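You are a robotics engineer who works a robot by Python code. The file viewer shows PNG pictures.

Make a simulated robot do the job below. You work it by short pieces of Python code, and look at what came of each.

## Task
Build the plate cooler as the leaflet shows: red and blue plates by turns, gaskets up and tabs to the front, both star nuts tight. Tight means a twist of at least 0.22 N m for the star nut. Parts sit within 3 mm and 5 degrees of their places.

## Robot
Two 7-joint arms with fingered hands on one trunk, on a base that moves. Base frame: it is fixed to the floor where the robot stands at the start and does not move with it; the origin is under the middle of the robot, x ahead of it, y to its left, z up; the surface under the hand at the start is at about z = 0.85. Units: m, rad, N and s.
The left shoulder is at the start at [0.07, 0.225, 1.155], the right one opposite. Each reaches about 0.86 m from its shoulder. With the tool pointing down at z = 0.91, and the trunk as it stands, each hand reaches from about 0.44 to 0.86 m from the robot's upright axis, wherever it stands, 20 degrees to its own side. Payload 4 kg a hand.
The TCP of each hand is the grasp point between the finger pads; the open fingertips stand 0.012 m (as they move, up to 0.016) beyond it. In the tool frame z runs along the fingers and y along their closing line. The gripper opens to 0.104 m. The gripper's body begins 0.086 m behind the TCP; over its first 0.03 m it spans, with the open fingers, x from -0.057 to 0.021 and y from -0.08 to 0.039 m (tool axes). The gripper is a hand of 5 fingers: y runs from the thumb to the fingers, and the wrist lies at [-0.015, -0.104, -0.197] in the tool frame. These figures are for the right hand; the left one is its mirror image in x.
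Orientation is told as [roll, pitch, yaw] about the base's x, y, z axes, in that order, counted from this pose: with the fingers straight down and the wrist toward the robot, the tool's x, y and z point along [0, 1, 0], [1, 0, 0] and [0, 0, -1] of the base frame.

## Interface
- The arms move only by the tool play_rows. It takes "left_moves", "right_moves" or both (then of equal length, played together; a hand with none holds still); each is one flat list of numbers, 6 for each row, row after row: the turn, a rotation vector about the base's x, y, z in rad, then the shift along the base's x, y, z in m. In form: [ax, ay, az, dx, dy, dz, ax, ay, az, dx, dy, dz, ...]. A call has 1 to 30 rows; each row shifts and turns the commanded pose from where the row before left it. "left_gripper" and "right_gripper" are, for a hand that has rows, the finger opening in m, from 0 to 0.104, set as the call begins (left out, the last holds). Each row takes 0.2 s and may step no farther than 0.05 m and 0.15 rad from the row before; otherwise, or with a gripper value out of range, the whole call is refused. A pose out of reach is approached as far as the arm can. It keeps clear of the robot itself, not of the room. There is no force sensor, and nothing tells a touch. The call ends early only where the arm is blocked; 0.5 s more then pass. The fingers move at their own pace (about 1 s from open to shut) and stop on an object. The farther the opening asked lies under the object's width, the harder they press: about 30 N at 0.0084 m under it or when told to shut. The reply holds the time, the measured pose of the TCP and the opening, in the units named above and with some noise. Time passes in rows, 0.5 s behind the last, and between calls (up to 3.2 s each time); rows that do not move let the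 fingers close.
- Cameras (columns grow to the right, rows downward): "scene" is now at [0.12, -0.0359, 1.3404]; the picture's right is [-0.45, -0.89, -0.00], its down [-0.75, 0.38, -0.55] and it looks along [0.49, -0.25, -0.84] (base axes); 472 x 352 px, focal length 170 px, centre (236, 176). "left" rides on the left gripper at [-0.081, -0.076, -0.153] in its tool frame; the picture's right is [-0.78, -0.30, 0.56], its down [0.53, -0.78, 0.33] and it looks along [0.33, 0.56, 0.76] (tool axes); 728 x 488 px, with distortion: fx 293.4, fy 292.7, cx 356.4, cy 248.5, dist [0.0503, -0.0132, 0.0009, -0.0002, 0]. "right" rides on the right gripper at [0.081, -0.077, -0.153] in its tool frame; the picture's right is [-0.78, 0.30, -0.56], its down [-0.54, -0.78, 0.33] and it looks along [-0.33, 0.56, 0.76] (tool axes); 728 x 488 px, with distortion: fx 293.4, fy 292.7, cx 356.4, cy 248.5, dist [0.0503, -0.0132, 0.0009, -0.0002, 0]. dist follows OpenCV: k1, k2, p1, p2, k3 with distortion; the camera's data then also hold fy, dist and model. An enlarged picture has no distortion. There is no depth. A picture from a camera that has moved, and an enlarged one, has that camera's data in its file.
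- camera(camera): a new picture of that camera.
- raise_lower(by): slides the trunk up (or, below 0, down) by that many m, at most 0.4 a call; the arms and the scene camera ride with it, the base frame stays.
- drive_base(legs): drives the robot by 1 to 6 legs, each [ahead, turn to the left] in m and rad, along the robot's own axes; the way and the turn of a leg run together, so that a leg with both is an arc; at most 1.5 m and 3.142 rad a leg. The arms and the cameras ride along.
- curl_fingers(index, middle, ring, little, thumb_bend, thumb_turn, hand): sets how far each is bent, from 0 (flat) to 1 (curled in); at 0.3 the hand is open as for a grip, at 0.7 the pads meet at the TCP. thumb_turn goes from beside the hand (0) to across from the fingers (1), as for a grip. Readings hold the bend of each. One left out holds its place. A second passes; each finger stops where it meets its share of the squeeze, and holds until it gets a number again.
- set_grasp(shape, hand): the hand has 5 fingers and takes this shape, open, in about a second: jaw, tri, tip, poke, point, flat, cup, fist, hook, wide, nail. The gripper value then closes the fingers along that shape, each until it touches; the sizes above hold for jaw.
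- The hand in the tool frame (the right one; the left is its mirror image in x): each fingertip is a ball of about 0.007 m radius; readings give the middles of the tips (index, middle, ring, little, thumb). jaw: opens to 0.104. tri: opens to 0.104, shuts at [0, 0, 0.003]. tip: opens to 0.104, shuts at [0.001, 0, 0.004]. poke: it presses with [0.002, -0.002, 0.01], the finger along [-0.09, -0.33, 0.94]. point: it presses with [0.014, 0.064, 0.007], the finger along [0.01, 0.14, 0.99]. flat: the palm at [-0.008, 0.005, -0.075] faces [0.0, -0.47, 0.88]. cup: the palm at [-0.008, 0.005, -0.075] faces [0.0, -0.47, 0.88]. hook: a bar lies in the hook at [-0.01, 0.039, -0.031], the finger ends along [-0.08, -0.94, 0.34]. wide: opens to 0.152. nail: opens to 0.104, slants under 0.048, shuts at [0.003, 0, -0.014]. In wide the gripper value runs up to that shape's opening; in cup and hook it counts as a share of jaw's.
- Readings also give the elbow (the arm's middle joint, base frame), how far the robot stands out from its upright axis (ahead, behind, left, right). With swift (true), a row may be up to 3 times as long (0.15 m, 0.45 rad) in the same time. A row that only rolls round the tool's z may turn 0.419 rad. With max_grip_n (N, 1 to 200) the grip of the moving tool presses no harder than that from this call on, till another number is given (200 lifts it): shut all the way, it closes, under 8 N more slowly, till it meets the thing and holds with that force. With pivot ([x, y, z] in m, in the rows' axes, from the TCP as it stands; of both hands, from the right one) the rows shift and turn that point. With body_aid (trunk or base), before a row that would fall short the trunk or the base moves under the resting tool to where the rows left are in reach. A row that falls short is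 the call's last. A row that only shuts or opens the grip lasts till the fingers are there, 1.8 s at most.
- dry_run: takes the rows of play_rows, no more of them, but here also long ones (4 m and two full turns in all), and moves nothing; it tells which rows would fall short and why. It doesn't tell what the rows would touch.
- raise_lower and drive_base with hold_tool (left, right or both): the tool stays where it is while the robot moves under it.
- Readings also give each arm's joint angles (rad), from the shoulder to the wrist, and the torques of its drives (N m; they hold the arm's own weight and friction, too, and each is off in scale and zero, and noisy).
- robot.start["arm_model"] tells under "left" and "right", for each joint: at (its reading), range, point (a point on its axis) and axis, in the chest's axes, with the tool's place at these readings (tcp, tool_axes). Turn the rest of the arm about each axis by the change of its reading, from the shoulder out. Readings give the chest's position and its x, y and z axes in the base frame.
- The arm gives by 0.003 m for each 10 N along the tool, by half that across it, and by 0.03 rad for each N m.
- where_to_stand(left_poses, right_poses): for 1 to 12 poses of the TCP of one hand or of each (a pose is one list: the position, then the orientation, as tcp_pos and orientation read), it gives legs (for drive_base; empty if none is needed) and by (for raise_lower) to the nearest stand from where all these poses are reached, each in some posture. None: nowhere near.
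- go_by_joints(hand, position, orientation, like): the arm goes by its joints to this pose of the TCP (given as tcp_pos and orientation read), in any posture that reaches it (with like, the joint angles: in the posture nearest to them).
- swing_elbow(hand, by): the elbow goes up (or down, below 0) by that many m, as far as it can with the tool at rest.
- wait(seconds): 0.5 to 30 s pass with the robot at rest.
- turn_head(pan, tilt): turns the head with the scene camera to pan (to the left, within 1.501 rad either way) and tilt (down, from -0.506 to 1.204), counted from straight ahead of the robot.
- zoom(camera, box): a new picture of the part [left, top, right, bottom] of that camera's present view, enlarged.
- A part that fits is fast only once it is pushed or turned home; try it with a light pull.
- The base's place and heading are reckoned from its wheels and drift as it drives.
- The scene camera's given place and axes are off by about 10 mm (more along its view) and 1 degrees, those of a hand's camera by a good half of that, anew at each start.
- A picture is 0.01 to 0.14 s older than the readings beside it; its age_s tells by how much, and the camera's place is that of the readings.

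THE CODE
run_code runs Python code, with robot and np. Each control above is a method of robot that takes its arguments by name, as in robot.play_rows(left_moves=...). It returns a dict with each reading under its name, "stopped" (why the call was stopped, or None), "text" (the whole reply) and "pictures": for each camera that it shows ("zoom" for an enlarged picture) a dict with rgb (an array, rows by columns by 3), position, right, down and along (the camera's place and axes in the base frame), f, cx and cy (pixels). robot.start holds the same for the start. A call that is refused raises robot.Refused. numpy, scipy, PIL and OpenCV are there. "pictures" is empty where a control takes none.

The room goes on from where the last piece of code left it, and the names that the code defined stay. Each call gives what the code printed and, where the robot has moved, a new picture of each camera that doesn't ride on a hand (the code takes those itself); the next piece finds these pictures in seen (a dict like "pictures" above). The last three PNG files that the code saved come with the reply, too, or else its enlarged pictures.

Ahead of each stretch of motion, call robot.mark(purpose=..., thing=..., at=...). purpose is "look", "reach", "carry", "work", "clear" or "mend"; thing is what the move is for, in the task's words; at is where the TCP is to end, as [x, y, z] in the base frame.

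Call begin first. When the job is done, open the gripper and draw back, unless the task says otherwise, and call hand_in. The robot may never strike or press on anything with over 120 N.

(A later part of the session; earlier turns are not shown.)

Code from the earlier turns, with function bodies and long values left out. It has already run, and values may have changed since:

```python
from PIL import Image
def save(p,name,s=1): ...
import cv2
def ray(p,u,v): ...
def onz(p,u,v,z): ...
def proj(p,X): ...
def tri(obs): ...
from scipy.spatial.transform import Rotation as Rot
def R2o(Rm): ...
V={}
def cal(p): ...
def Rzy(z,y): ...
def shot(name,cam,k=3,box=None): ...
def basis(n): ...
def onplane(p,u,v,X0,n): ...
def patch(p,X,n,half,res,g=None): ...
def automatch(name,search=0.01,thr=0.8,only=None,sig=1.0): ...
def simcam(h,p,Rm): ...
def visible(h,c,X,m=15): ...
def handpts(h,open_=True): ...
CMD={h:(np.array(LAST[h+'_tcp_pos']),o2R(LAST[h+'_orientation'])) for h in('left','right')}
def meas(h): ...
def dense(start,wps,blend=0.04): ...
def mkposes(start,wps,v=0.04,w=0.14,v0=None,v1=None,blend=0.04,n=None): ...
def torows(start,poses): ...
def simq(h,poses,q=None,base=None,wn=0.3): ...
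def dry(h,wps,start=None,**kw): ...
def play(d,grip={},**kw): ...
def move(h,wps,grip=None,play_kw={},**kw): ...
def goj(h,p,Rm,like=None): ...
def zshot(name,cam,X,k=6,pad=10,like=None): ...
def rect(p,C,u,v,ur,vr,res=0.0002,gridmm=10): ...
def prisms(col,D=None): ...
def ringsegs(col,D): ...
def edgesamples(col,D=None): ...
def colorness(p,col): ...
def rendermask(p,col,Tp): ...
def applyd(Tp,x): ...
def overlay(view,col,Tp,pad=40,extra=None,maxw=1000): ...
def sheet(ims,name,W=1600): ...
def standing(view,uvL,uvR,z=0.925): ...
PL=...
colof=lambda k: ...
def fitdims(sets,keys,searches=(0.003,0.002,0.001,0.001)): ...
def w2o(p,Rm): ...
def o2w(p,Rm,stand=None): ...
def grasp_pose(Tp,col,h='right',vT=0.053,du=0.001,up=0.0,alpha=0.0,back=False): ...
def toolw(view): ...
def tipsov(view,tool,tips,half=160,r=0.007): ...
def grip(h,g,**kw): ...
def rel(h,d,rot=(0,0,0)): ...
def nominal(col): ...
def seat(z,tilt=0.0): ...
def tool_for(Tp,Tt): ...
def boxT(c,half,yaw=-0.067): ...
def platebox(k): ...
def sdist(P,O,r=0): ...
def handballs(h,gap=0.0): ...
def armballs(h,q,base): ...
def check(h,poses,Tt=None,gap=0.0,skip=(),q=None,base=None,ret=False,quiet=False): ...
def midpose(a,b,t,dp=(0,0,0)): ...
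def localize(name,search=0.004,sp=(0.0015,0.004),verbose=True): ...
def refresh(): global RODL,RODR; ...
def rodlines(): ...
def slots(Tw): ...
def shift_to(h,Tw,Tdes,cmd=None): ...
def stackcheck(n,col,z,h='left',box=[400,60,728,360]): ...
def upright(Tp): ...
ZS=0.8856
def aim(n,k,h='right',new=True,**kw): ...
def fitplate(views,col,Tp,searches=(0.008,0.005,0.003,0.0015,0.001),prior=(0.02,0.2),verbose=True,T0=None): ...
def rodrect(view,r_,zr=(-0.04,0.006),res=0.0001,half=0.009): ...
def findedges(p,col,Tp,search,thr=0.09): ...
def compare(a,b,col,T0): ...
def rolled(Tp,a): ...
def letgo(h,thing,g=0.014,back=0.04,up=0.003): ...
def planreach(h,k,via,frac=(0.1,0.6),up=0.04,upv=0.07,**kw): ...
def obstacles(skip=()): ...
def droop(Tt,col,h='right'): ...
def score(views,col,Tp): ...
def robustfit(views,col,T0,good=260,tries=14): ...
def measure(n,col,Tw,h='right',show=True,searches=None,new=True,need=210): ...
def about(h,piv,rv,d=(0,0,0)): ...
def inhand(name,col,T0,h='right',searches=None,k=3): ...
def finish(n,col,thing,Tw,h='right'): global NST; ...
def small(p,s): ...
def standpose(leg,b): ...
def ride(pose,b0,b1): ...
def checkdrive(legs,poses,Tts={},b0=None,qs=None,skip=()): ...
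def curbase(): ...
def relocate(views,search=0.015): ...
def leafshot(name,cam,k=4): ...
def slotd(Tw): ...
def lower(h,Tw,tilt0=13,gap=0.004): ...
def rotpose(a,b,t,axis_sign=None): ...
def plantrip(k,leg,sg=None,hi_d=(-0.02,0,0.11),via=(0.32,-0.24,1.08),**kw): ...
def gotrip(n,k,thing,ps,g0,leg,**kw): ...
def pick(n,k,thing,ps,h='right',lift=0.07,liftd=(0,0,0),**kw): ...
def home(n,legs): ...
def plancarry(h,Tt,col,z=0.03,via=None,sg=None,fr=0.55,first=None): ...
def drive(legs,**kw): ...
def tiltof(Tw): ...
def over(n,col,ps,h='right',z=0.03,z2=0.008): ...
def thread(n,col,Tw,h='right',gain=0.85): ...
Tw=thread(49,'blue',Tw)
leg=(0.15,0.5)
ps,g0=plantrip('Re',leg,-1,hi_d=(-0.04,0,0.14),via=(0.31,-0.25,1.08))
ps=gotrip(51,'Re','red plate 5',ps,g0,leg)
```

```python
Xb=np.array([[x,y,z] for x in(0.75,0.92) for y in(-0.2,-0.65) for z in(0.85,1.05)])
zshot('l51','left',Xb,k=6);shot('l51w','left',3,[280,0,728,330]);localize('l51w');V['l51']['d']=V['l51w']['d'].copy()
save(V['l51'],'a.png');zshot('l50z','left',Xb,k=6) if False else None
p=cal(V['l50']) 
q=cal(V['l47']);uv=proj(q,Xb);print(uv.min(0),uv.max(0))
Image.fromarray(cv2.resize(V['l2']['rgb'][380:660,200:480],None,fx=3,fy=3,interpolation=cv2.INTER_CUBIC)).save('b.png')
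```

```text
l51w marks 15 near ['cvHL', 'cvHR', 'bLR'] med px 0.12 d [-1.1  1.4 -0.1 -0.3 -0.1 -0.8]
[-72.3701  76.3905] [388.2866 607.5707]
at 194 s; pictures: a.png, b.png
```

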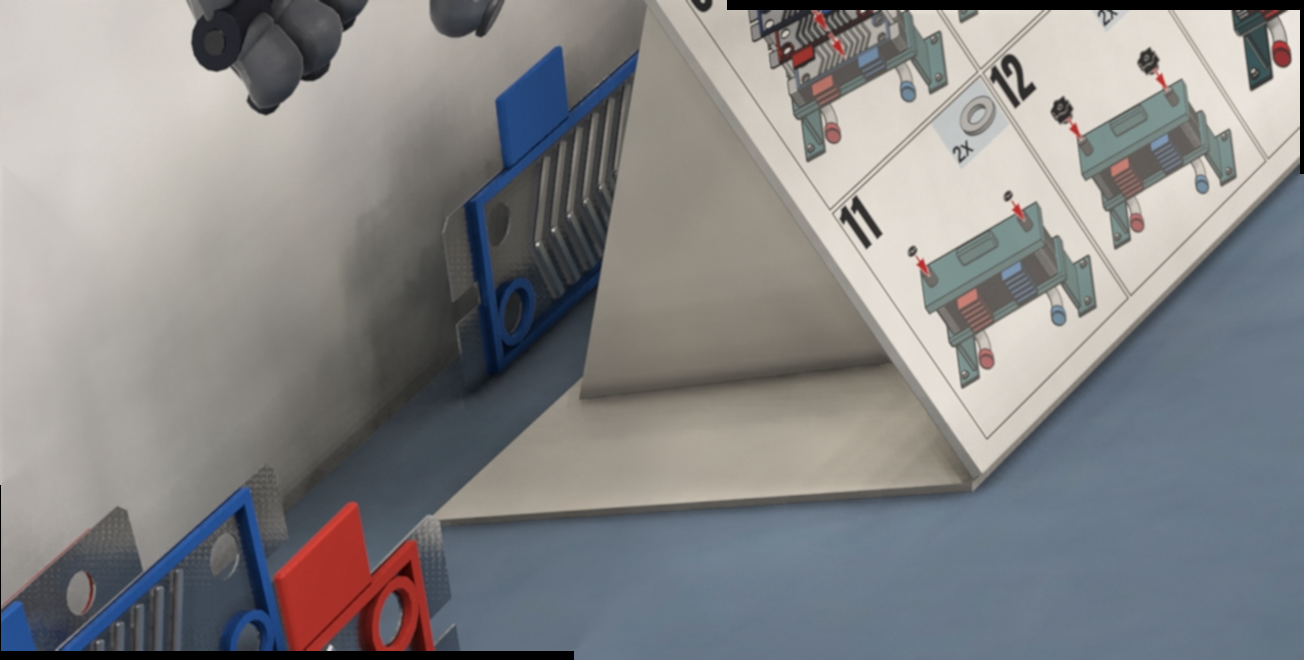

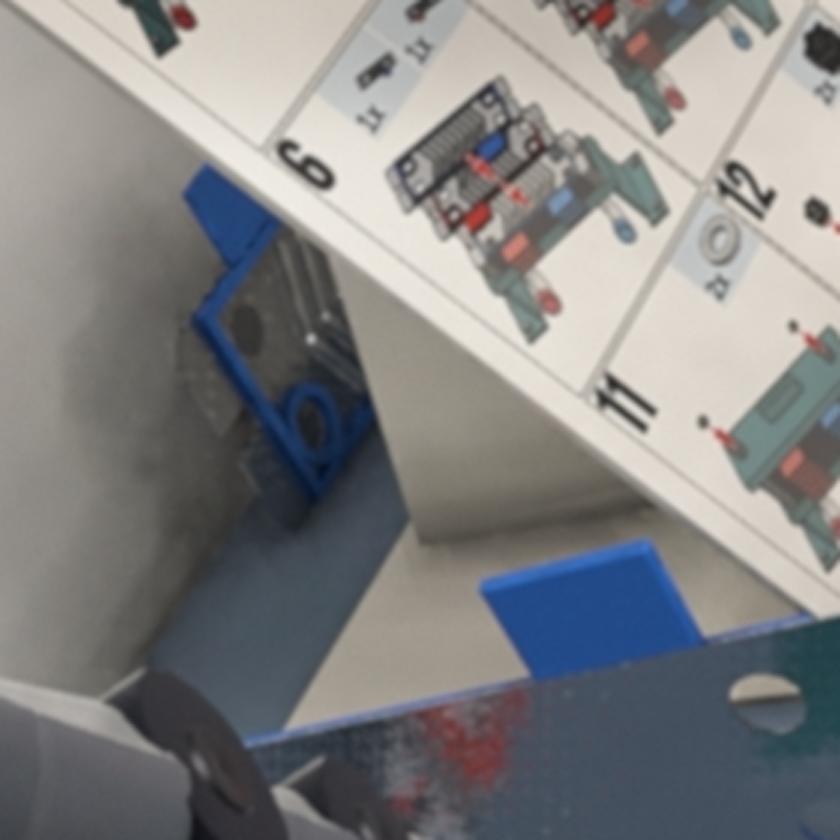

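```python
A=cal(V['l51']);B_=cal(V['l2'])
X,e=tri([(A,468,203),(B_,265.3,486)]);print('gasket TL',X,e)
print('rib foot',tri([(A,581,398),(B_,340,561)]),onz(A,581,398,0.853),'rib front',onz(A,885,362,0.853))
u=np.array([-0.065,-0.998,0]);v=np.array([0,0,1.]);w=np.cross(u,v)
PL['Bf']=(np.stack([u,v,w],1),np.r_[(X+0.088*u-0.004*w)[:2],ZS])
PL['Bf']=upright(fitplate(['l51','l2'],'blue',PL['Bf'],searches=(0.005,0.003,0.002,0.001),prior=(np.array([0.02,0.02,0.0005]),np.array([0.0004,0.0004,0.01]))))
rf=onz(A,581,398,0.853);print('rib top',onplane(A,647,3,rf,u))
sheet([overlay('l51','blue',PL['Bf'],60,maxw=600),overlay('l2','blue',PL['Bf'],60,maxw=600)],'b.png')
Q=cal(V['r51w']);print('table rear',onz(Q,328,161,0.8505),onz(Q,570,345,0.8505),'post',onz(Q,404,226,0.8505),onz(Q,412,222,0.8505))
Tt=pick(52,'Re','red plate 5',ps,lift=0.07,liftd=(-0.01,0,0))
c=CMD['right'];back=(c[0]+[-0.14,-0.03,0.13],c[1])
ps=mkposes(c,[back],v=0.045);q1=check('right',ps,Tt)
checkdrive([(-0.15,-0.5)],{'right':back,'left':CMD['left']},{'right':Tt},qs={'right':q1})
```

```text
gasket TL [ 0.8722 -0.347   0.9189] [0.000336030454717275, 0.00033603045471721437]
rib foot (array([ 0.8118, -0.3063,  0.8528]), [0.00010987719238798993, 0.00010987719238805302]) [ 0.8114 -0.3058  0.853 ] rib front [ 0.7015 -0.2981  0.853 ]
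fit blue n [131, 107] med mm 0.27 inl 159 c [ 0.8664 -0.433   0.8856] u [-0.0616 -0.9982 -0.    ] v [-0.0001 -0.      1.    ]
rib top [ 0.7743 -0.3033  0.9833]
table rear [0.9313 0.2703 0.8505] [0.9258 0.1622 0.8505] post [0.9265 0.2362 0.8505] [0.9308 0.2358 0.8505]
right rows 5 p [ 0.7392 -0.0301  0.9783] err [-0.6 -0.5 -0.2] [-0.002  0.004 -0.006] gap 0.0336 q [1.742, 0.604, -1.927, 1.314, -1.96, 1.025, -1.991]
["right joints allow a turn about the tool's z of: [1.396, -0.524]"]
fit red n [204] med mm 0.04 inl 203 c [0.7418 0.0022 0.8844] u [-0.0085 -1.     -0.    ] v [ 0.0004 -0.      1.    ]
map diff [-0.3054 -1.1727 -1.0495] to go (tool) [ 0.1119  0.4692 39.478 ] rot [ 0.2921 -0.2373  0.4751] tool-cmd [-0.5392 -1.0799 -1.57  ]
right rows 3 p [ 0.7388 -0.0308  0.9377] err [-1.3 -1.1 -1.3] [-0.003  0.005  0.003] gap 0.0336 q [1.674, 0.593, -1.944, 1.297, -2.014, 0.965, -1.955]
["right joints allow a turn about the tool's z of: [1.396, -0.524]"]
right rows 1 p [ 0.7389 -0.0309  0.9372] err [-1.2 -1.2 -1.8] [-0.003  0.005  0.003] gap 0.0 q [1.674, 0.595, -1.944, 1.297, -2.014, 0.965, -1.955]
["right joints allow a turn about the tool's z of: [1.396, -0.524]"]
tips [[0.0038, 0.0055, 0.0044], [-0.0111, 0.0037, 0.0038], [-0.0269, -0.0004, 0.0014], [-0.0428, 0.0017, -0.0129], [0.0, -0.0085, 0.002]] bend [0.71, 0.71, 0.72, 0.72, 0.68, 1.0]
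right rows 4 p [ 0.7297 -0.0314  1.0104] err [-0.4 -1.7  1.4] [-0.003  0.003  0.003] gap 0.0 q [1.808, 0.627, -1.929, 1.368, -1.922, 1.068, -2.004]
["right joints allow a turn about the tool's z of: [1.396, -0.524]"]
[[0.0059, 0.0048, 0.0043], [-0.0101, 0.0041, 0.0038], [-0.0269, -0.0004, 0.0014], [-0.0432, 0.002, -0.0129], [0.0011, -0.0084, 0.002]]
inliers 209 TCP in plate [46.5499 53.4061  1.9362] rot [10.31 -2.62  4.26]
rows 7 near: []
  ik err max 0.0000 margin 0.52 q end [ 2.02  0.89 -1.7   1.9  -1.84  1.49 -1.89]
drive near: [('right', 'plate', 'rodR', 46, 0.92)] left ends [0.47 0.16 1.08]
at 199 s; pictures: scene, b.png, a.png
```

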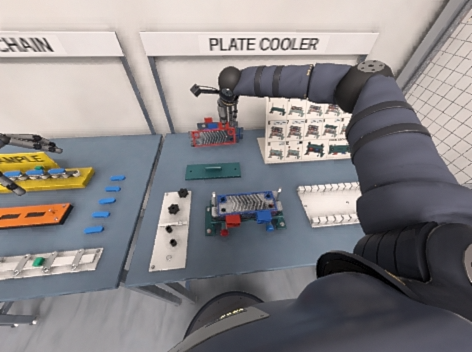

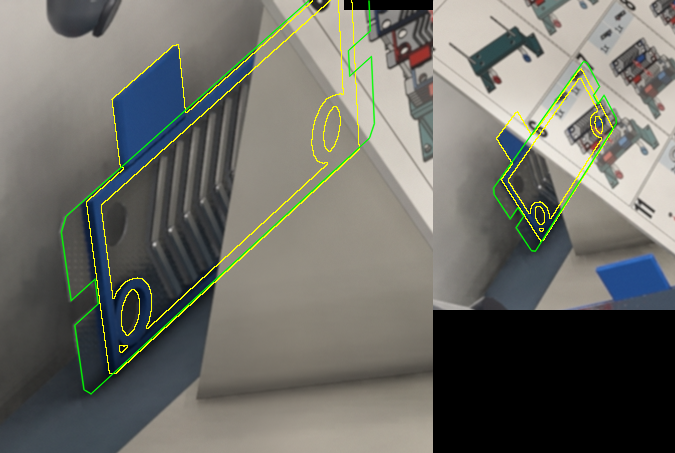

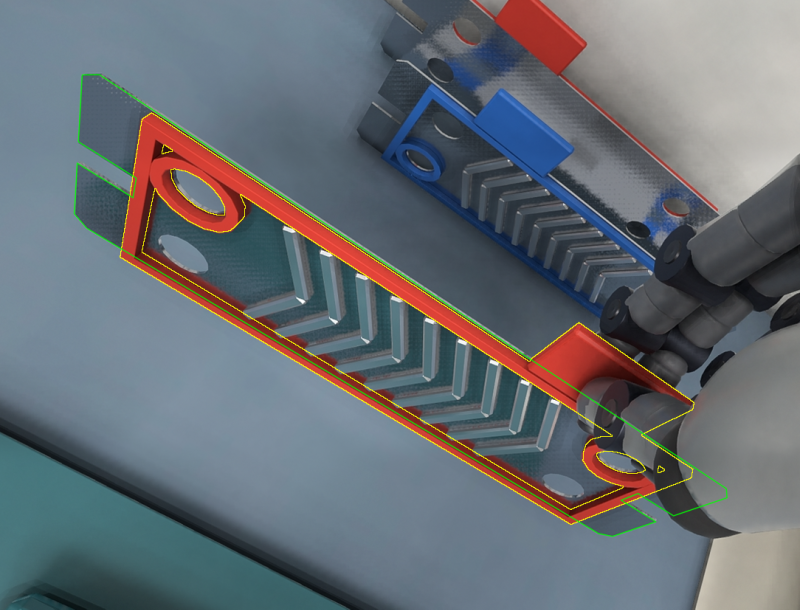

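```python
play({'right':ps})
home(53,[(-0.15,-0.5)])
print(CMD['right'][0])
ps=plancarry('right',Tt,'red',via=(0.33,-0.2,1.19),sg=1,fr=0.6)
```

```text
right rows 7 p [ 0.5878 -0.0594  1.1398] err [-2.3  0.3  0.8] [-0.003  0.003  0.001] gap 0.0 q [2.142, 0.873, -1.841, 1.909, -1.787, 1.422, -1.864]
["right joints allow a turn about the tool's z of: [2.269, -0.873]"]
left cmd-meas [ 4.2  1.3 -0.8] right cmd-meas [ 2.3  0.  -0.8] base [-0.1559, 0.0192, -0.237] [-0.1534  0.0208 -0.2397  1.1962]
stand [  0.6198  -3.1119 -10.0572] [('l53', 73), ('s53', 54)] med 0.04
l53 marks 73 near ['cvHR', 'bLF', 'bLR'] med px 0.07 d [-0.5 -0.3 -0.2 -0.9  0.1 -0.9]
[ 0.33   -0.3326  1.1395]
rows 23 near: [('plate', 'rodL', 28, 22), ('plate', 'rodR', 35, 22), ('hand', 'rodL', 48, 22)]
  ik err max 0.0000 margin 0.33 q end [ 1.89 -0.06 -1.9   1.95 -2.13  1.48  1.92]
every row is in reach
at 203 s; pictures: scene, a.png
```

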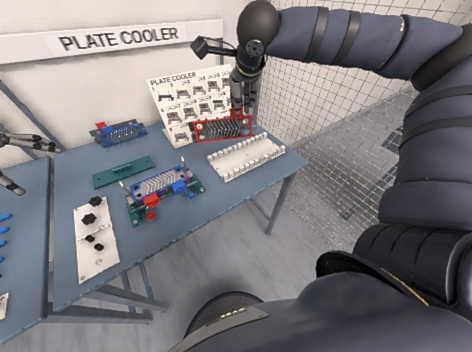

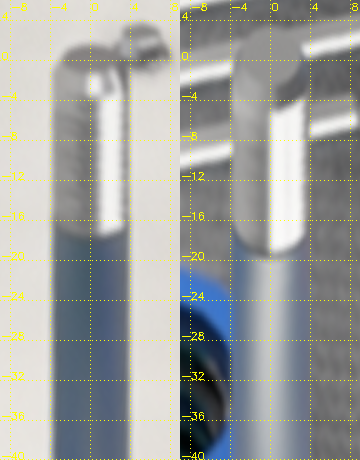

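```python
Tw=over(54,'red',ps)
```

```text
right rows 23 p [ 0.3409 -0.0107  1.0412] err [-2.1  0.8  1.5] [-0.003 -0.004 -0.001] gap 0.0 q [1.726, -0.026, -1.778, 1.946, -2.244, 1.628, 1.822]
["right joints allow a turn about the tool's z of: [1.047, -0.873]"]
r54 marks 24 near ['cvHR'] med px 0.16 d [ 0.5 -0.1  0.1  0.6 -0.7  1.8]
l54 marks 73 near ['cvHR', 'bLF', 'bLR'] med px 0.06 d [-1.1  0.2  0.3 -1.   0.8 -1.2]
inliers 419 L du 0.69 dv 3.42 dz 22.7 | R du 0.99 dv -1.18 dz 34.8 | tilt deg 5.7
TCP in plate [46.5796 52.9471  0.2125] rot [ 2.29 -3.65  2.52]
right rows 3 p [ 0.3424 -0.0105  1.0218] err [-2.7  0.9  1.7] [ 0.    -0.003  0.003] gap 0.0 q [1.677, -0.021, -1.815, 1.951, -2.339, 1.604, 1.908]
["right joints allow a turn about the tool's z of: [0.873, -0.873]"]
r54b marks 24 near ['cvHR'] med px 0.13 d [-1.1  0.4 -0.3  3.2 -4.5 -2.6]
l54b marks 73 near ['cvHR', 'bLF', 'bLR'] med px 0.06 d [-1.  -0.   0.4 -1.2  0.8 -1.2]
inliers 384 L du 2.01 dv 1.16 dz 10.7 | R du 2.06 dv -1.57 dz 1.9 | tilt deg 4.4
TCP in plate [46.1579 52.9004 -0.0483] rot [ 1.53 -4.64  5.17]
at 210 s; pictures: scene, a.png
```

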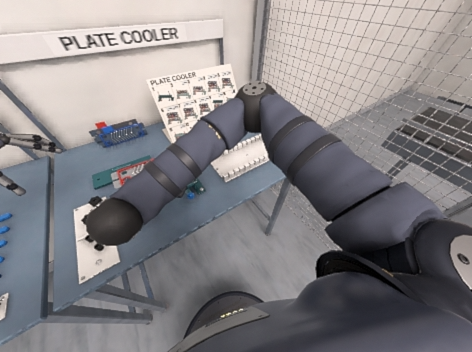

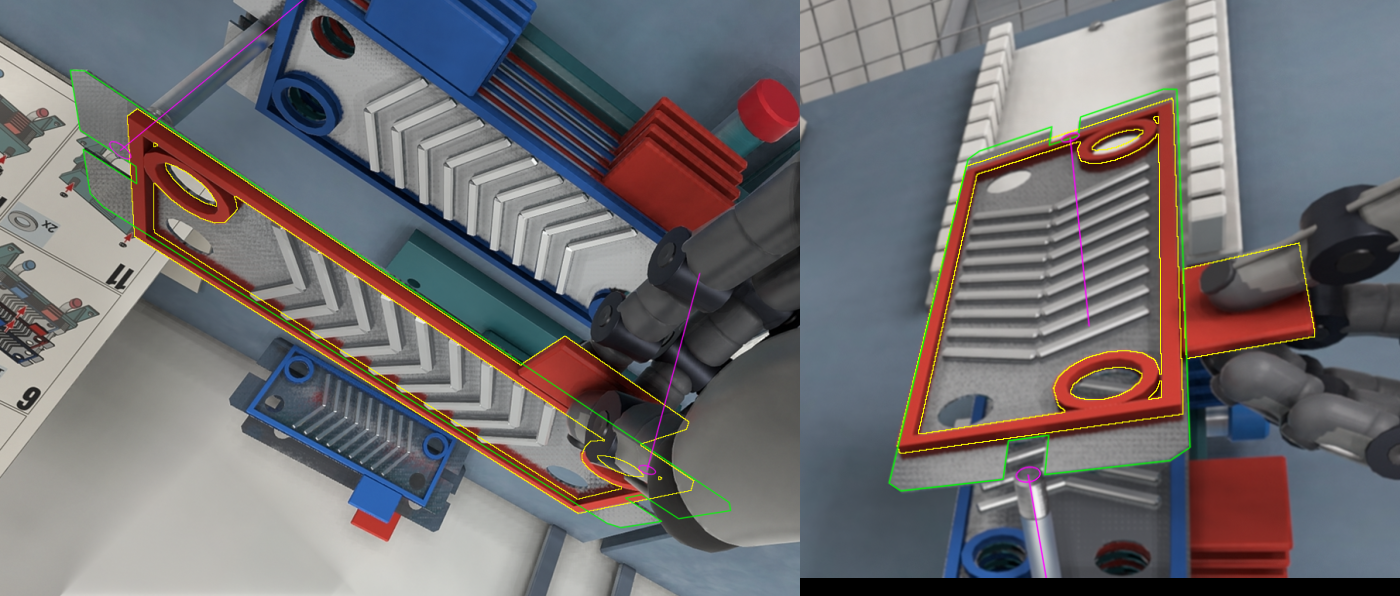

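```python
Tw=thread(55,'red',Tw)
finish(56,'red','red plate 5',Tw)
_obst1=obstacles
def obstacles(skip=()):
    O=_obst1(skip);O['wall']=boxT([WALLX+0.1,0,1.0],[.1,2,1]);O['sign']=boxT([0.925-0.015+0.011,-0.23,1.232],[.011,.46,.036])
    O['table']=boxT([0.565,-0.19,0.828],[.338,.47,.0225]);O['post']=boxT([0.928,0.247,1.05],[.004,.012,.2])
    return {k:v for k,v in O.items() if k not in skip}
Q=cal(V['r2'])
for z in(0,0.08,0.1):print('skirting',z,onz(Q,612,292,z),onz(Q,900,45,z),onz(Q,585,268,z),onz(Q,905,5,z))
WALLX=0.945
leg=(0.17,0.8)
ps,g0=plantrip('Bd',leg,-1,hi_d=(-0.05,0,0.13),via=(0.31,-0.22,1.08))
```

```text
right rows 4 p [ 0.3431 -0.012   0.998 ] err [-2.4  0.2  0.4] [ 0.003 -0.004  0.003] gap 0.0 q [1.532, -0.031, -1.796, 1.909, -2.454, 1.691, 1.834]
["right joints allow a turn about the tool's z of: [0.873, -0.873]"]
r55 marks 25 near [] med px 0.16 d [-1.  -0.6 -0.3 -1.4 -2.1  2.1]
l55 marks 73 near ['cvHR', 'bLF', 'bLR'] med px 0.08 d [-1.8 -1.  -0.6 -0.1  0.6 -1.2]
inliers 360 L du -0.91 dv -0.28 dz -5.5 | R du 1.27 dv -0.20 dz -35.3 | tilt deg 3.2
TCP in plate [48.3394 52.3648 -0.8118] rot [ 2.19 -5.28 13.88]
tilt 17.0 clear 0.006107073887178913 every row is in reach
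right rows 7 p [ 0.3445 -0.0097  0.977 ] err [-2.9  1.8  1.3] [-0.002 -0.008  0.004] gap 0.0 q [1.443, -0.063, -1.67, 1.768, -2.297, 1.787, 1.539]
["right joints allow a turn about the tool's z of: [1.396, -0.873]"]
right rows 1 p [ 0.3449 -0.0102  0.976 ] err [-2.5  1.3  0.3] [ 0.004 -0.     0.006] gap 0.0118 q [1.442, -0.059, -1.669, 1.765, -2.292, 1.782, 1.536]
["right joints allow a turn about the tool's z of: [1.396, -0.873]"]
tips [[0.0066, 0.0141, 0.0039], [-0.0107, 0.0119, 0.0038], [-0.027, 0.0134, -0.0005], [-0.0433, 0.0153, -0.0128], [-0.0001, -0.0143, 0.0028]] bend [0.65, 0.66, 0.65, 0.66, 0.65, 1.0]
right rows 3 p [ 0.3045 -0.0099  0.9764] err [-3.  -0.5  0.7] [ 0.004 -0.     0.005] gap 0.0112 q [1.424, -0.066, -1.674, 1.887, -2.285, 1.868, 1.637]
["right joints allow a turn about the tool's z of: [1.222, -0.698]"]
l56 marks 19 near ['bLF', 'bLR'] med px 0.16 d [-0.9 -0.6 -0.6  0.3 -0.6 -1.1]
fit red n [282] med mm 0.07 inl 250 c [ 0.3928 -0.0668  0.9469] u [0.0666 0.9978 0.0043] v [-0.9978  0.0666 -0.0003]
L du 1.13 dv 0.91 dz -60.5 | R du 0.97 dv 1.16 dz -61.5 | tilt deg -0.0
z over base mm 32.63990908143366
skirting 0 [ 0.8293 -1.4797  0.    ] [ 0.7468 -2.6913  0.    ] [ 0.8807 -1.4896  0.    ] [ 0.7957 -2.8501  0.    ]
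skirting 0.08 [ 0.8049 -1.4054  0.08  ] [ 0.7275 -2.5429  0.08  ] [ 0.8532 -1.4148  0.08  ] [ 0.7733 -2.6919  0.08  ]
skirting 0.1 [ 0.7988 -1.3869  0.1   ] [ 0.7227 -2.5057  0.1   ] [ 0.8463 -1.3961  0.1   ] [ 0.7677 -2.6524  0.1   ]
rows 19 near: [('hand', 'tabs1', 34, 0)]
  ik err max 0.0000 margin 0.27 q end [ 1.82  1.02 -1.74  1.4  -2.    1.29 -2.09]
P0 [ 0.3634 -0.5671  1.0687] every row is in reach
drive near: [('right', 'hand', 'leaf', 7, 0.75)] left ends [0.34 0.6  1.08]
rows 6 near: [('hand', 'Bdt', 13, 5), ('hand', 'Rft', 14, 5), ('hand', 'Bd', 17, 5), ('hand', 'Rf', 25, 5)]
  ik err max 0.0000 margin 0.76 q end [ 1.54  0.9  -1.73  1.12 -2.06  1.   -2.1 ]
at 215 s; pictures: scene, a.png, b.png
```

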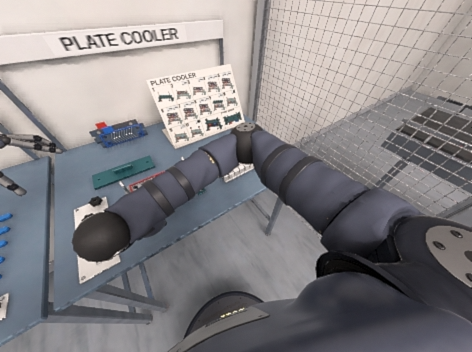

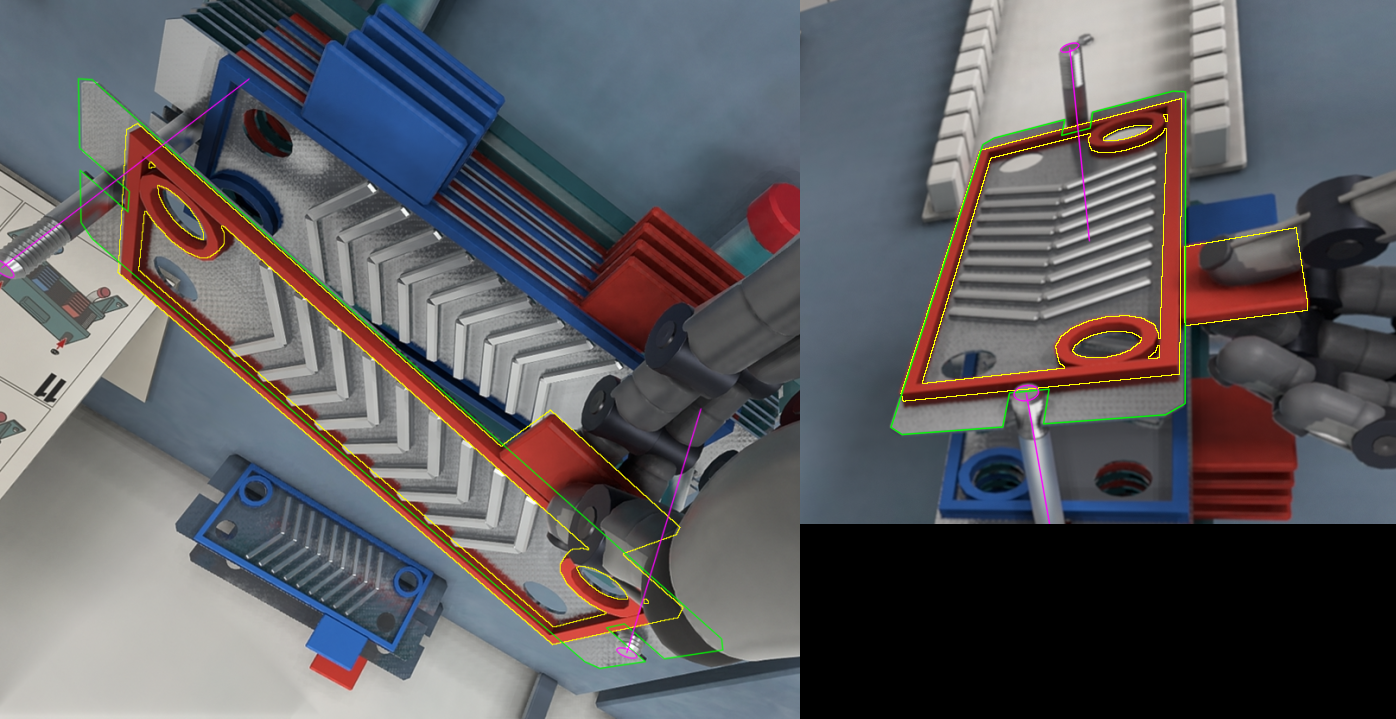

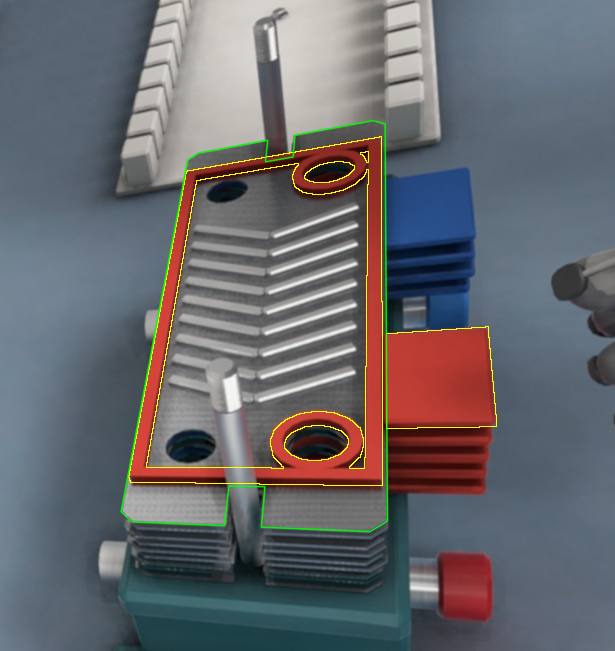

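```python
WALLX=0.94
def grasp_pose(Tp,col,h='right',vT=0.053,du=0.001,up=0.0,alpha=0.0,back=False,beta=0.0,uT=None):
    Rm,t=Tp;u,v,w=Rm.T;sg=1 if col=='red' else -1
    y=w if back else -w
    Rt=Rzy(-v,y)@Rot.from_rotvec([0,alpha,0]).as_matrix()@Rot.from_rotvec([-beta,0,0]).as_matrix()
    sx=-1 if h=='right' else 1
    return t+u*(sg*0.045 if uT is None else uT)+Rt[:,0]*sx*du+v*(vT+up)+w*0.002,Rt
ps,g0=plantrip('Bd',leg,-1,hi_d=(-0.13,0.03,0.13),via=(0.31,-0.22,1.08),beta=0.12)
print(R2o(g0[1]))
```

```text
rows 19 near: [('hand', 'tabs1', 34, 0)]
  ik err max 0.0000 margin 0.26 q end [ 1.88  1.09 -1.8   1.83 -2.17  1.41 -1.75]
P0 [ 0.3292 -0.4888  1.0687] every row is in reach
drive near: [] left ends [0.34 0.6  1.08]
rows 7 near: [('hand', 'Bdt', 13, 6), ('hand', 'Bd', 15, 6), ('hand', 'Rft', 18, 6), ('hand', 'Rf', 26, 6)]
  ik err max 0.0000 margin 0.61 q end [ 1.53  0.95 -1.76  1.25 -2.25  0.97 -1.93]
[ 0.     -0.12   -0.0535]
at 215 s; pictures: scene
```

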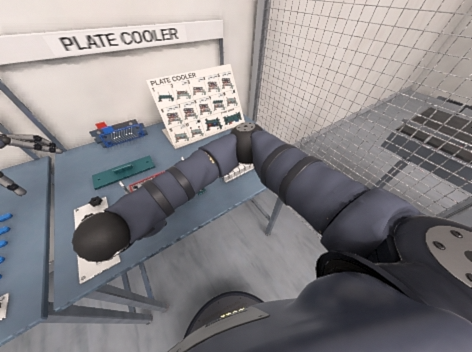

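```python
ps=gotrip(57,'Bd','blue plate 5',ps,g0,leg,beta=0.12)
shot('l57w','left',3,[280,0,728,330]);localize('l57w');sheet([small(V['l57w'],0.8)],'a.png')
```

```text
right rows 19 p [ 0.3286 -0.4894  1.0676] err [-0.6 -0.6 -1.1] [ 0.005  0.002 -0.   ] gap 0.0323 q [2.072, 1.063, -2.04, 1.834, -2.105, 1.337, -1.695]
["right joints allow a turn about the tool's z of: [5.061, -0.873]"]
left cmd-meas [ 1.9  3.8 -0.2] right cmd-meas [ 1.4  2.8 -0.5] base [0.0068, 0.049, 0.558] [0.0071 0.0468 0.5641 1.1953]
stand [  1.1517  -5.3371 -14.1238] [('s57', 52), ('r57', 3)] med 0.04
rows 8 near: [('hand', 'Bdt', 13, 7), ('hand', 'Bd', 15, 7), ('hand', 'Rft', 18, 7), ('hand', 'Rf', 26, 7)]
  ik err max 0.0000 margin 0.62 q end [ 1.55  0.94 -1.77  1.25 -2.24  0.97 -1.92]
every row is in reach
l57w marks 2 near ['cvHL', 'cvHR'] med px 0.44 d [-1.3  0.5  0.1  0.4 -1.2 -2. ]
at 223 s; pictures: scene, b.png, a.png
```

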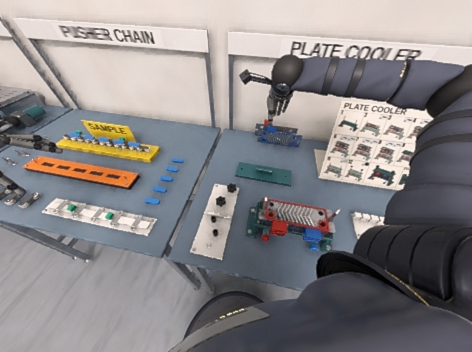

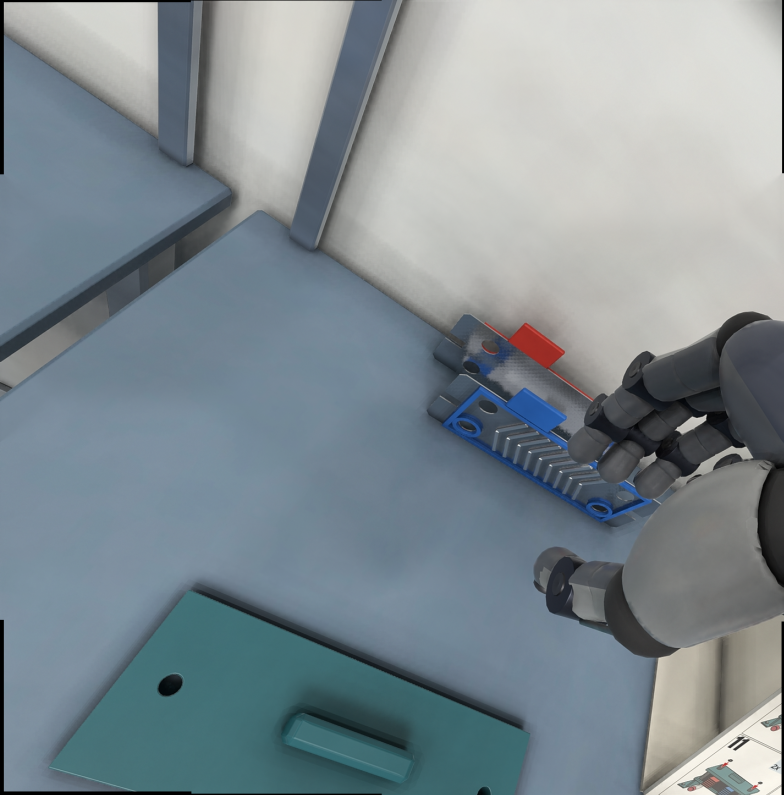

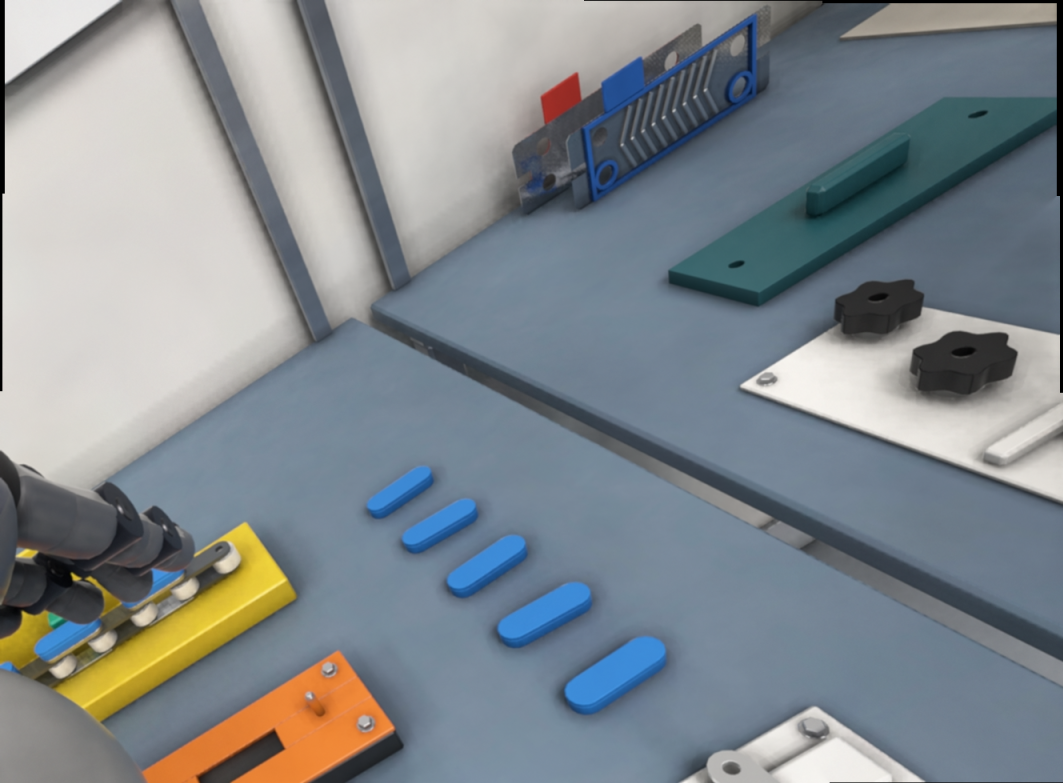

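```python
def intool(view,u,v,x):
    tl=toolw(view);p=cal(V[view]);X=onplane(p,u,v,tl[0]+tl[1][:,0]*x,tl[1][:,0]);return tl[1].T@(X-tl[0])
for nm,uv in(('DIP',(1078,448)),('PIP',(1152,381)),('PIP outer',(1150,352)),('MCP outer',(1345,280)),('thumb IP',(1013,765))):print(nm,intool('r3',*uv,0.014 if nm[0]!='t' else 0.008))
for nm,uv in(('DIP',(1114,673)),('PIP',(1170,651)),('PIP outer',(1187,615))):print('open',nm,intool('r2',*uv,0.014))
for nm,uv in(('DIP',(1050,650)),('PIP',(1129,573)),('PIP outer',(1135,533)),('thumb IP',(1047,775))):print('shut',nm,intool('r6',*uv,0.014 if nm[0]!='t' else 0.008))
Image.fromarray(np.zeros((4,4,3),np.uint8)).save('a.png')
```

```text
DIP [ 0.014   0.0331 -0.008 ]
PIP [ 0.014   0.0414 -0.0291]
PIP outer [ 0.014   0.0521 -0.0245]
MCP outer [ 0.014   0.0379 -0.0767]
thumb IP [ 0.008  -0.0335 -0.0141]
open DIP [ 0.014   0.0496 -0.0124]
open PIP [ 0.014   0.0451 -0.0324]
open PIP outer [ 0.014   0.0541 -0.0345]
shut DIP [ 0.014   0.0114 -0.0084]
shut PIP [ 0.014   0.0225 -0.0287]
shut PIP outer [ 0.014   0.0337 -0.0261]
shut thumb IP [ 0.008  -0.0135 -0.0126]
at 223 s; pictures: none, as the robot has not moved
```

```python
def handballs(h,gap=0.0):
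    g=gap/2+0.007;B=[]
    def cap(a,b,r,n=4):
        for t in np.linspace(0,1,n):B.append(list(np.array(a)*(1-t)+np.array(b)*t)+[r])
    dip=np.interp(gap,[0,0.012,0.033,0.104],[0.014,0.023,0.033,0.056]);pip=np.interp(gap,[0,0.012,0.033,0.104],[0.026,0.035,0.0415,0.055]);ti=np.interp(gap,[0,0.033,0.104],[0.0145,0.0335,0.062])
    for x,z in((.006,.004),(-.011,.004),(-.027,0),(-.043,-.012)):
        cap([x,g,z],[x,dip,z-0.012],.0073,3);cap([x,dip,z-0.013],[x,pip,z-0.032],.0082);cap([x,pip,z-0.033],[x*1.1,0.028,-0.08],.0105,5)
    cap([0,-g,.003],[0,-ti,-.014],.008,3);cap([0,-ti,-.016],[0,-ti-0.012,-.045],.0105);cap([0,-ti-0.012,-.047],[0,-.05,-.09],.016)
    for x in(-.035,0):cap([x,0.015,-.1],[x,-.055,-.12],.025)
    cap([-.015,-.06,-.14],[-.015,-.104,-.197],.046);cap([.04,-.077,-.153],[.081,-.077,-.153],.025);cap([.088,-.089,-.169],[.088,-.089,-.169],.028,1)
    B=np.array(B)
    if h=='left':B[:,0]*=-1
    return B
Tt=pick(58,'Bd','blue plate 5',ps,lift=0.06,liftd=(-0.02,0,0),beta=0.12)
c=CMD['right'];back=(c[0]+[-0.17,0.03,0.145],c[1])
ps=mkposes(c,[back],v=0.045);q1=check('right',ps,Tt)
checkdrive([(-0.17,-0.8)],{'right':back,'left':CMD['left']},{'right':Tt},qs={'right':q1})
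sheet([cv2.resize(V['r2']['rgb'][100:330,560:860],None,fx=2.5,fy=2.5,interpolation=cv2.INTER_CUBIC),cv2.resize(V['s0']['rgb'][540:770,1620:1919],None,fx=2.5,fy=2.5,interpolation=cv2.INTER_CUBIC)],'b.png')
```

```text
right rows 7 p [0.8403 0.0153 0.9759] err [-0.1 -0.1 -2.8] [0.003 0.006 0.001] gap 0.0323 q [1.784, 0.922, -2.046, 1.26, -2.082, 0.932, -1.913]
["right joints allow a turn about the tool's z of: [1.222, -0.524]"]
fit blue n [160] med mm 0.04 inl 140 c [ 0.8417 -0.0447  0.8861] u [-0.0691 -0.9976 -0.0004] v [-0.0001 -0.0004  1.    ]
map diff [0.7562 1.0592 0.4575] to go (tool) [ 0.7358 -4.6224 37.7438] rot [-0.1897 -0.3063 -0.0543] tool-cmd [ 1.2279  0.1892 -1.5201]
right rows 3 p [0.8392 0.0157 0.9397] err [-1.  -0.6 -1. ] [ 0.001  0.007 -0.004] gap 0.0323 q [1.726, 0.899, -2.084, 1.243, -2.124, 0.874, -1.829]
["right joints allow a turn about the tool's z of: [1.222, -0.524]"]
right rows 1 p [0.8392 0.0155 0.9396] err [-1.  -0.8 -1.1] [-0.001  0.007 -0.004] gap 0.0 q [1.726, 0.899, -2.084, 1.243, -2.126, 0.874, -1.829]
["right joints allow a turn about the tool's z of: [1.222, -0.524]"]
tips [[0.0055, 0.0055, 0.0048], [-0.0126, 0.0066, 0.0043], [-0.0278, -0.0002, -0.0008], [-0.0427, 0.0021, -0.0117], [-0.0005, -0.0057, 0.0015]] bend [0.69, 0.7, 0.72, 0.72, 0.7, 1.0]
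right rows 3 p [0.8195 0.0148 0.9995] err [-0.7 -1.5 -1.2] [ 0.001  0.004 -0.007] gap 0.0 q [1.855, 0.969, -2.054, 1.384, -2.103, 1.014, -1.869]
["right joints allow a turn about the tool's z of: [1.396, -0.698]"]
[[0.0055, 0.0055, 0.0048], [-0.0125, 0.0062, 0.005], [-0.0278, -0.0002, -0.0008], [-0.0427, 0.0021, -0.0117], [-0.0005, -0.0057, 0.0015]]
inliers 170 TCP in plate [-44.8541  51.4149   2.1407] rot [10.98  1.77  2.27]
rows 8 near: []
  ik err max 0.0000 margin 0.35 q end [ 2.03  1.09 -1.7   1.96 -2.03  1.65 -1.73]
drive near: [] left ends [0.47 0.17 1.08]
at 229 s; pictures: scene, a.png, b.png
```

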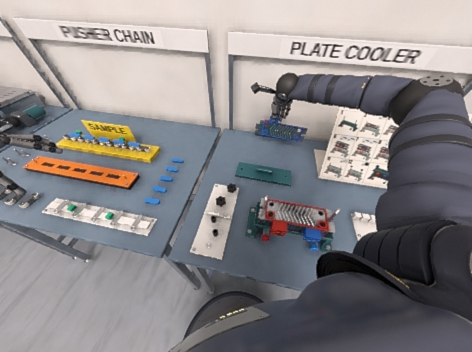

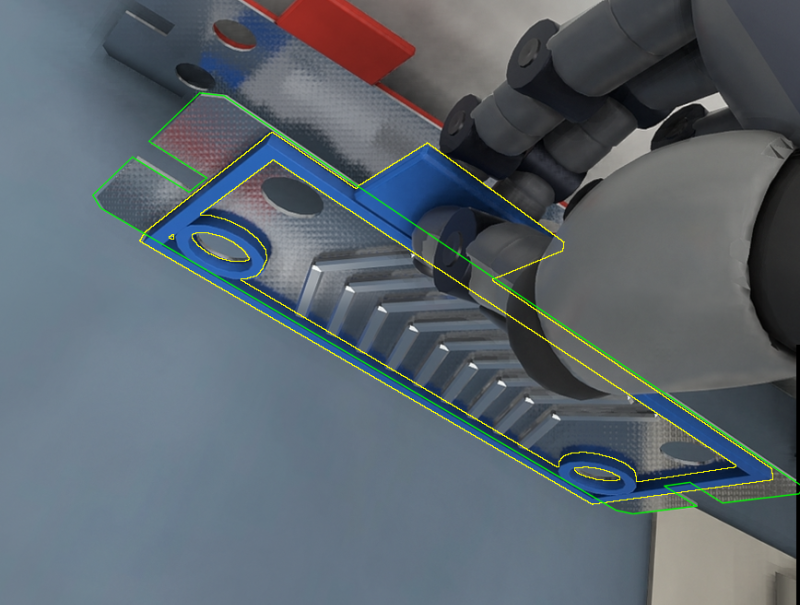

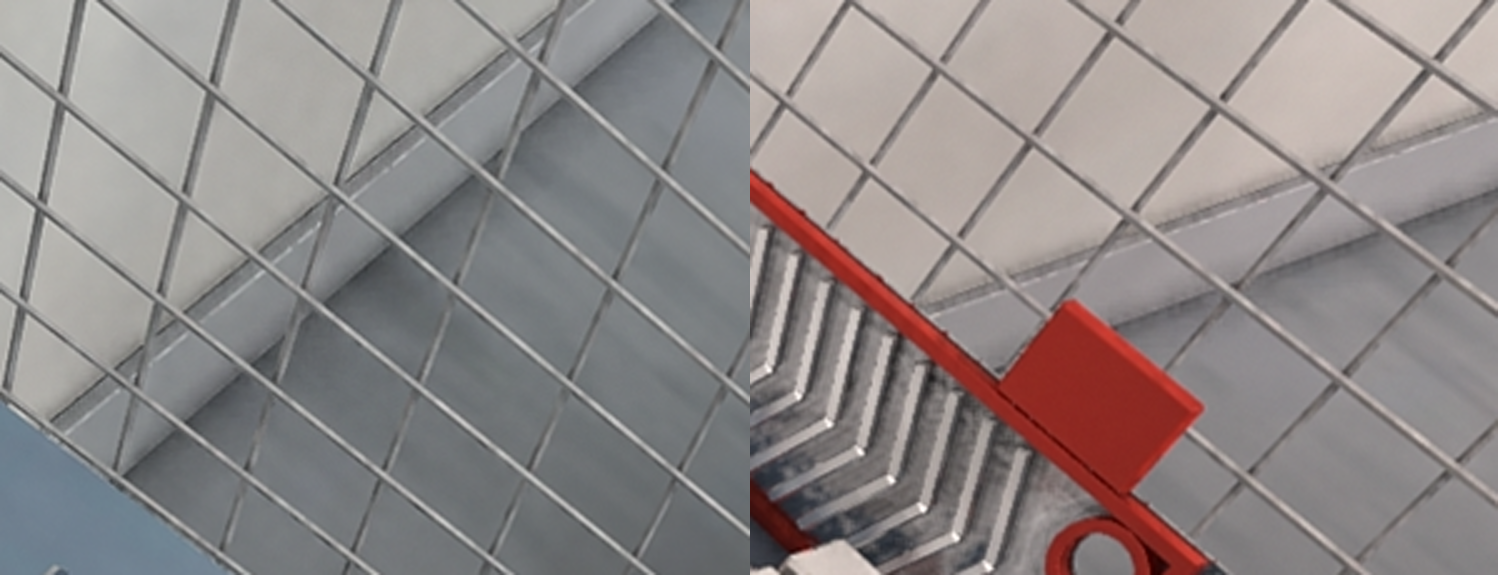

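```python
Rt_=Rot.from_rotvec([0,0,0.0655]).as_matrix()
def line_xz(obs):
    A_=[];b_=[]
    for p,u_,v_ in obs:
        o,d=ray(p,u_,v_);o=Rt_@o;d=Rt_@d;n=np.array([d[2],-d[0]]);n/=np.linalg.norm(n);A_.append(n);b_.append(n@o[[0,2]])
    x,res,_,_=np.linalg.lstsq(np.array(A_),np.array(b_),rcond=None);return x,np.array(A_)@x-b_
Q=cal(V['r2']);S_=cal(V['s0']);f1=lambda a,b:(Q,560+a/2.5,100+b/2.5);f2=lambda a,b:(S_,1620+(a-750)/2.5,540+b/2.5)
print('wall',line_xz([f1(60,416),f1(440,108),f2(930,300),f2(1400,137)]))
print('floor',line_xz([f1(135,470),f1(610,50),f2(1130,322),f2(1480,200)]))
print('Rf tab in table axes',Rt_@(PL['Rf'][1]+PL['Rf'][0]@[0.045,0.05,0.002]),'Bf',Rt_@(PL['Bf'][1]+PL['Bf'][0]@[-0.045,0.05,0.002]))
play({'right':ps})
home(59,[(-0.17,-0.8)])
print(CMD['right'][0])
ps=plancarry('right',Tt,'blue',via=(0.33,-0.25,1.19),sg=1,fr=0.6)
```

```text
wall (array([0.9393, 0.0975]), array([ 0.0001, -0.0001,  0.0002, -0.0002]))
floor (array([ 0.9438, -0.0377]), array([-0.0029,  0.003 ,  0.0015, -0.0016]))
Rf tab in table axes [0.8966 0.0744 0.935 ] Bf [ 0.8907 -0.3304  0.9356]
right rows 8 p [0.6504 0.0459 1.1436] err [ 0.2 -0.4 -2.1] [ 0.004  0.005 -0.004] gap 0.0 q [2.203, 1.065, -1.929, 1.965, -1.979, 1.564, -1.684]
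["right joints allow a turn about the tool's z of: [5.061, -1.047]"]
left cmd-meas [-0.2  0.2 -1.2] right cmd-meas [-0.7 -0.4  2.3] base [-0.1584, 0.0222, -0.246] [-0.1547  0.0204 -0.2448  1.1996]
stand [ -0.0186  -5.0191 -10.6919] [('l59', 73), ('s59', 70)] med 0.04
l59 marks 73 near ['cvHR', 'bLF', 'bLR'] med px 0.07 d [-0.8 -0.7 -0.8 -0.7  1.5 -0.5]
[ 0.2893 -0.4455  1.1443]
rows 21 near: [('plate', 'rodL', 28, 20), ('plate', 'rodR', 33, 20)]
  ik err max 0.0000 margin 0.29 q end [ 1.77  0.3  -1.87  2.18 -2.36  1.45  1.79]
every row is in reach
at 234 s; pictures: scene, a.png
```

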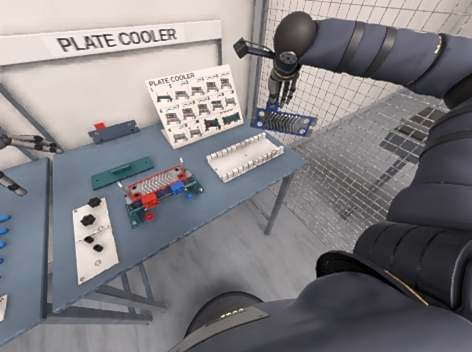

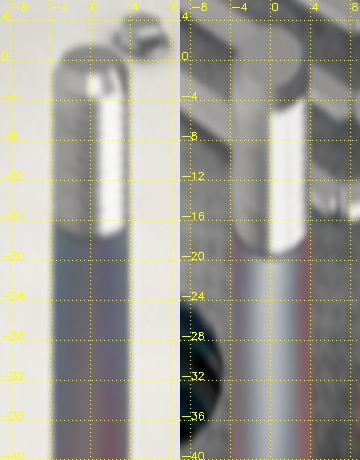

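```python
Tw=over(60,'blue',ps,z2=0.010)
```

```text
right rows 21 p [ 0.3402 -0.101   1.0394] err [-0.4 -0.3 -0.5] [ 0.002 -0.003  0.004] gap 0.0 q [1.676, 0.325, -1.796, 2.18, -2.41, 1.511, 1.723]
["right joints allow a turn about the tool's z of: [3.142, -1.571]"]
r60 marks 40 near ['cvHR'] med px 0.15 d [-0.  -1.4  0.5  2.5  1.1  1. ]
l60 marks 73 near ['cvHR', 'bLF', 'bLR'] med px 0.06 d [-0.4 -0.2 -0.  -0.8  1.1 -0.3]
inliers 315 L du 2.09 dv 1.50 dz 18.9 | R du 2.06 dv -2.19 dz 24.5 | tilt deg 7.4
TCP in plate [-46.6     53.3684   0.2901] rot [-0.94  0.04  1.77]
right rows 3 p [ 0.3399 -0.1025  1.0222] err [ 1.1 -0.6 -0.9] [-0.003 -0.001 -0.   ] gap 0.0 q [1.628, 0.316, -1.843, 2.196, -2.545, 1.538, 1.805]
["right joints allow a turn about the tool's z of: [3.316, -1.396]"]
r60b marks 41 near ['cvHR'] med px 0.15 d [-0.7 -0.7 -0.7 -0.2  1.1  2.8]
l60b marks 73 near ['cvHR', 'bLF', 'bLR'] med px 0.06 d [-0.5 -0.7 -0.1 -0.5  0.8  0.1]
inliers 312 L du -1.56 dv -1.22 dz 5.4 | R du -1.63 dv 0.09 dz 11.0 | tilt deg 3.8
TCP in plate [-45.0455  53.3391   0.2875] rot [-1.2   0.32  0.2 ]
at 240 s; pictures: scene, a.png
```

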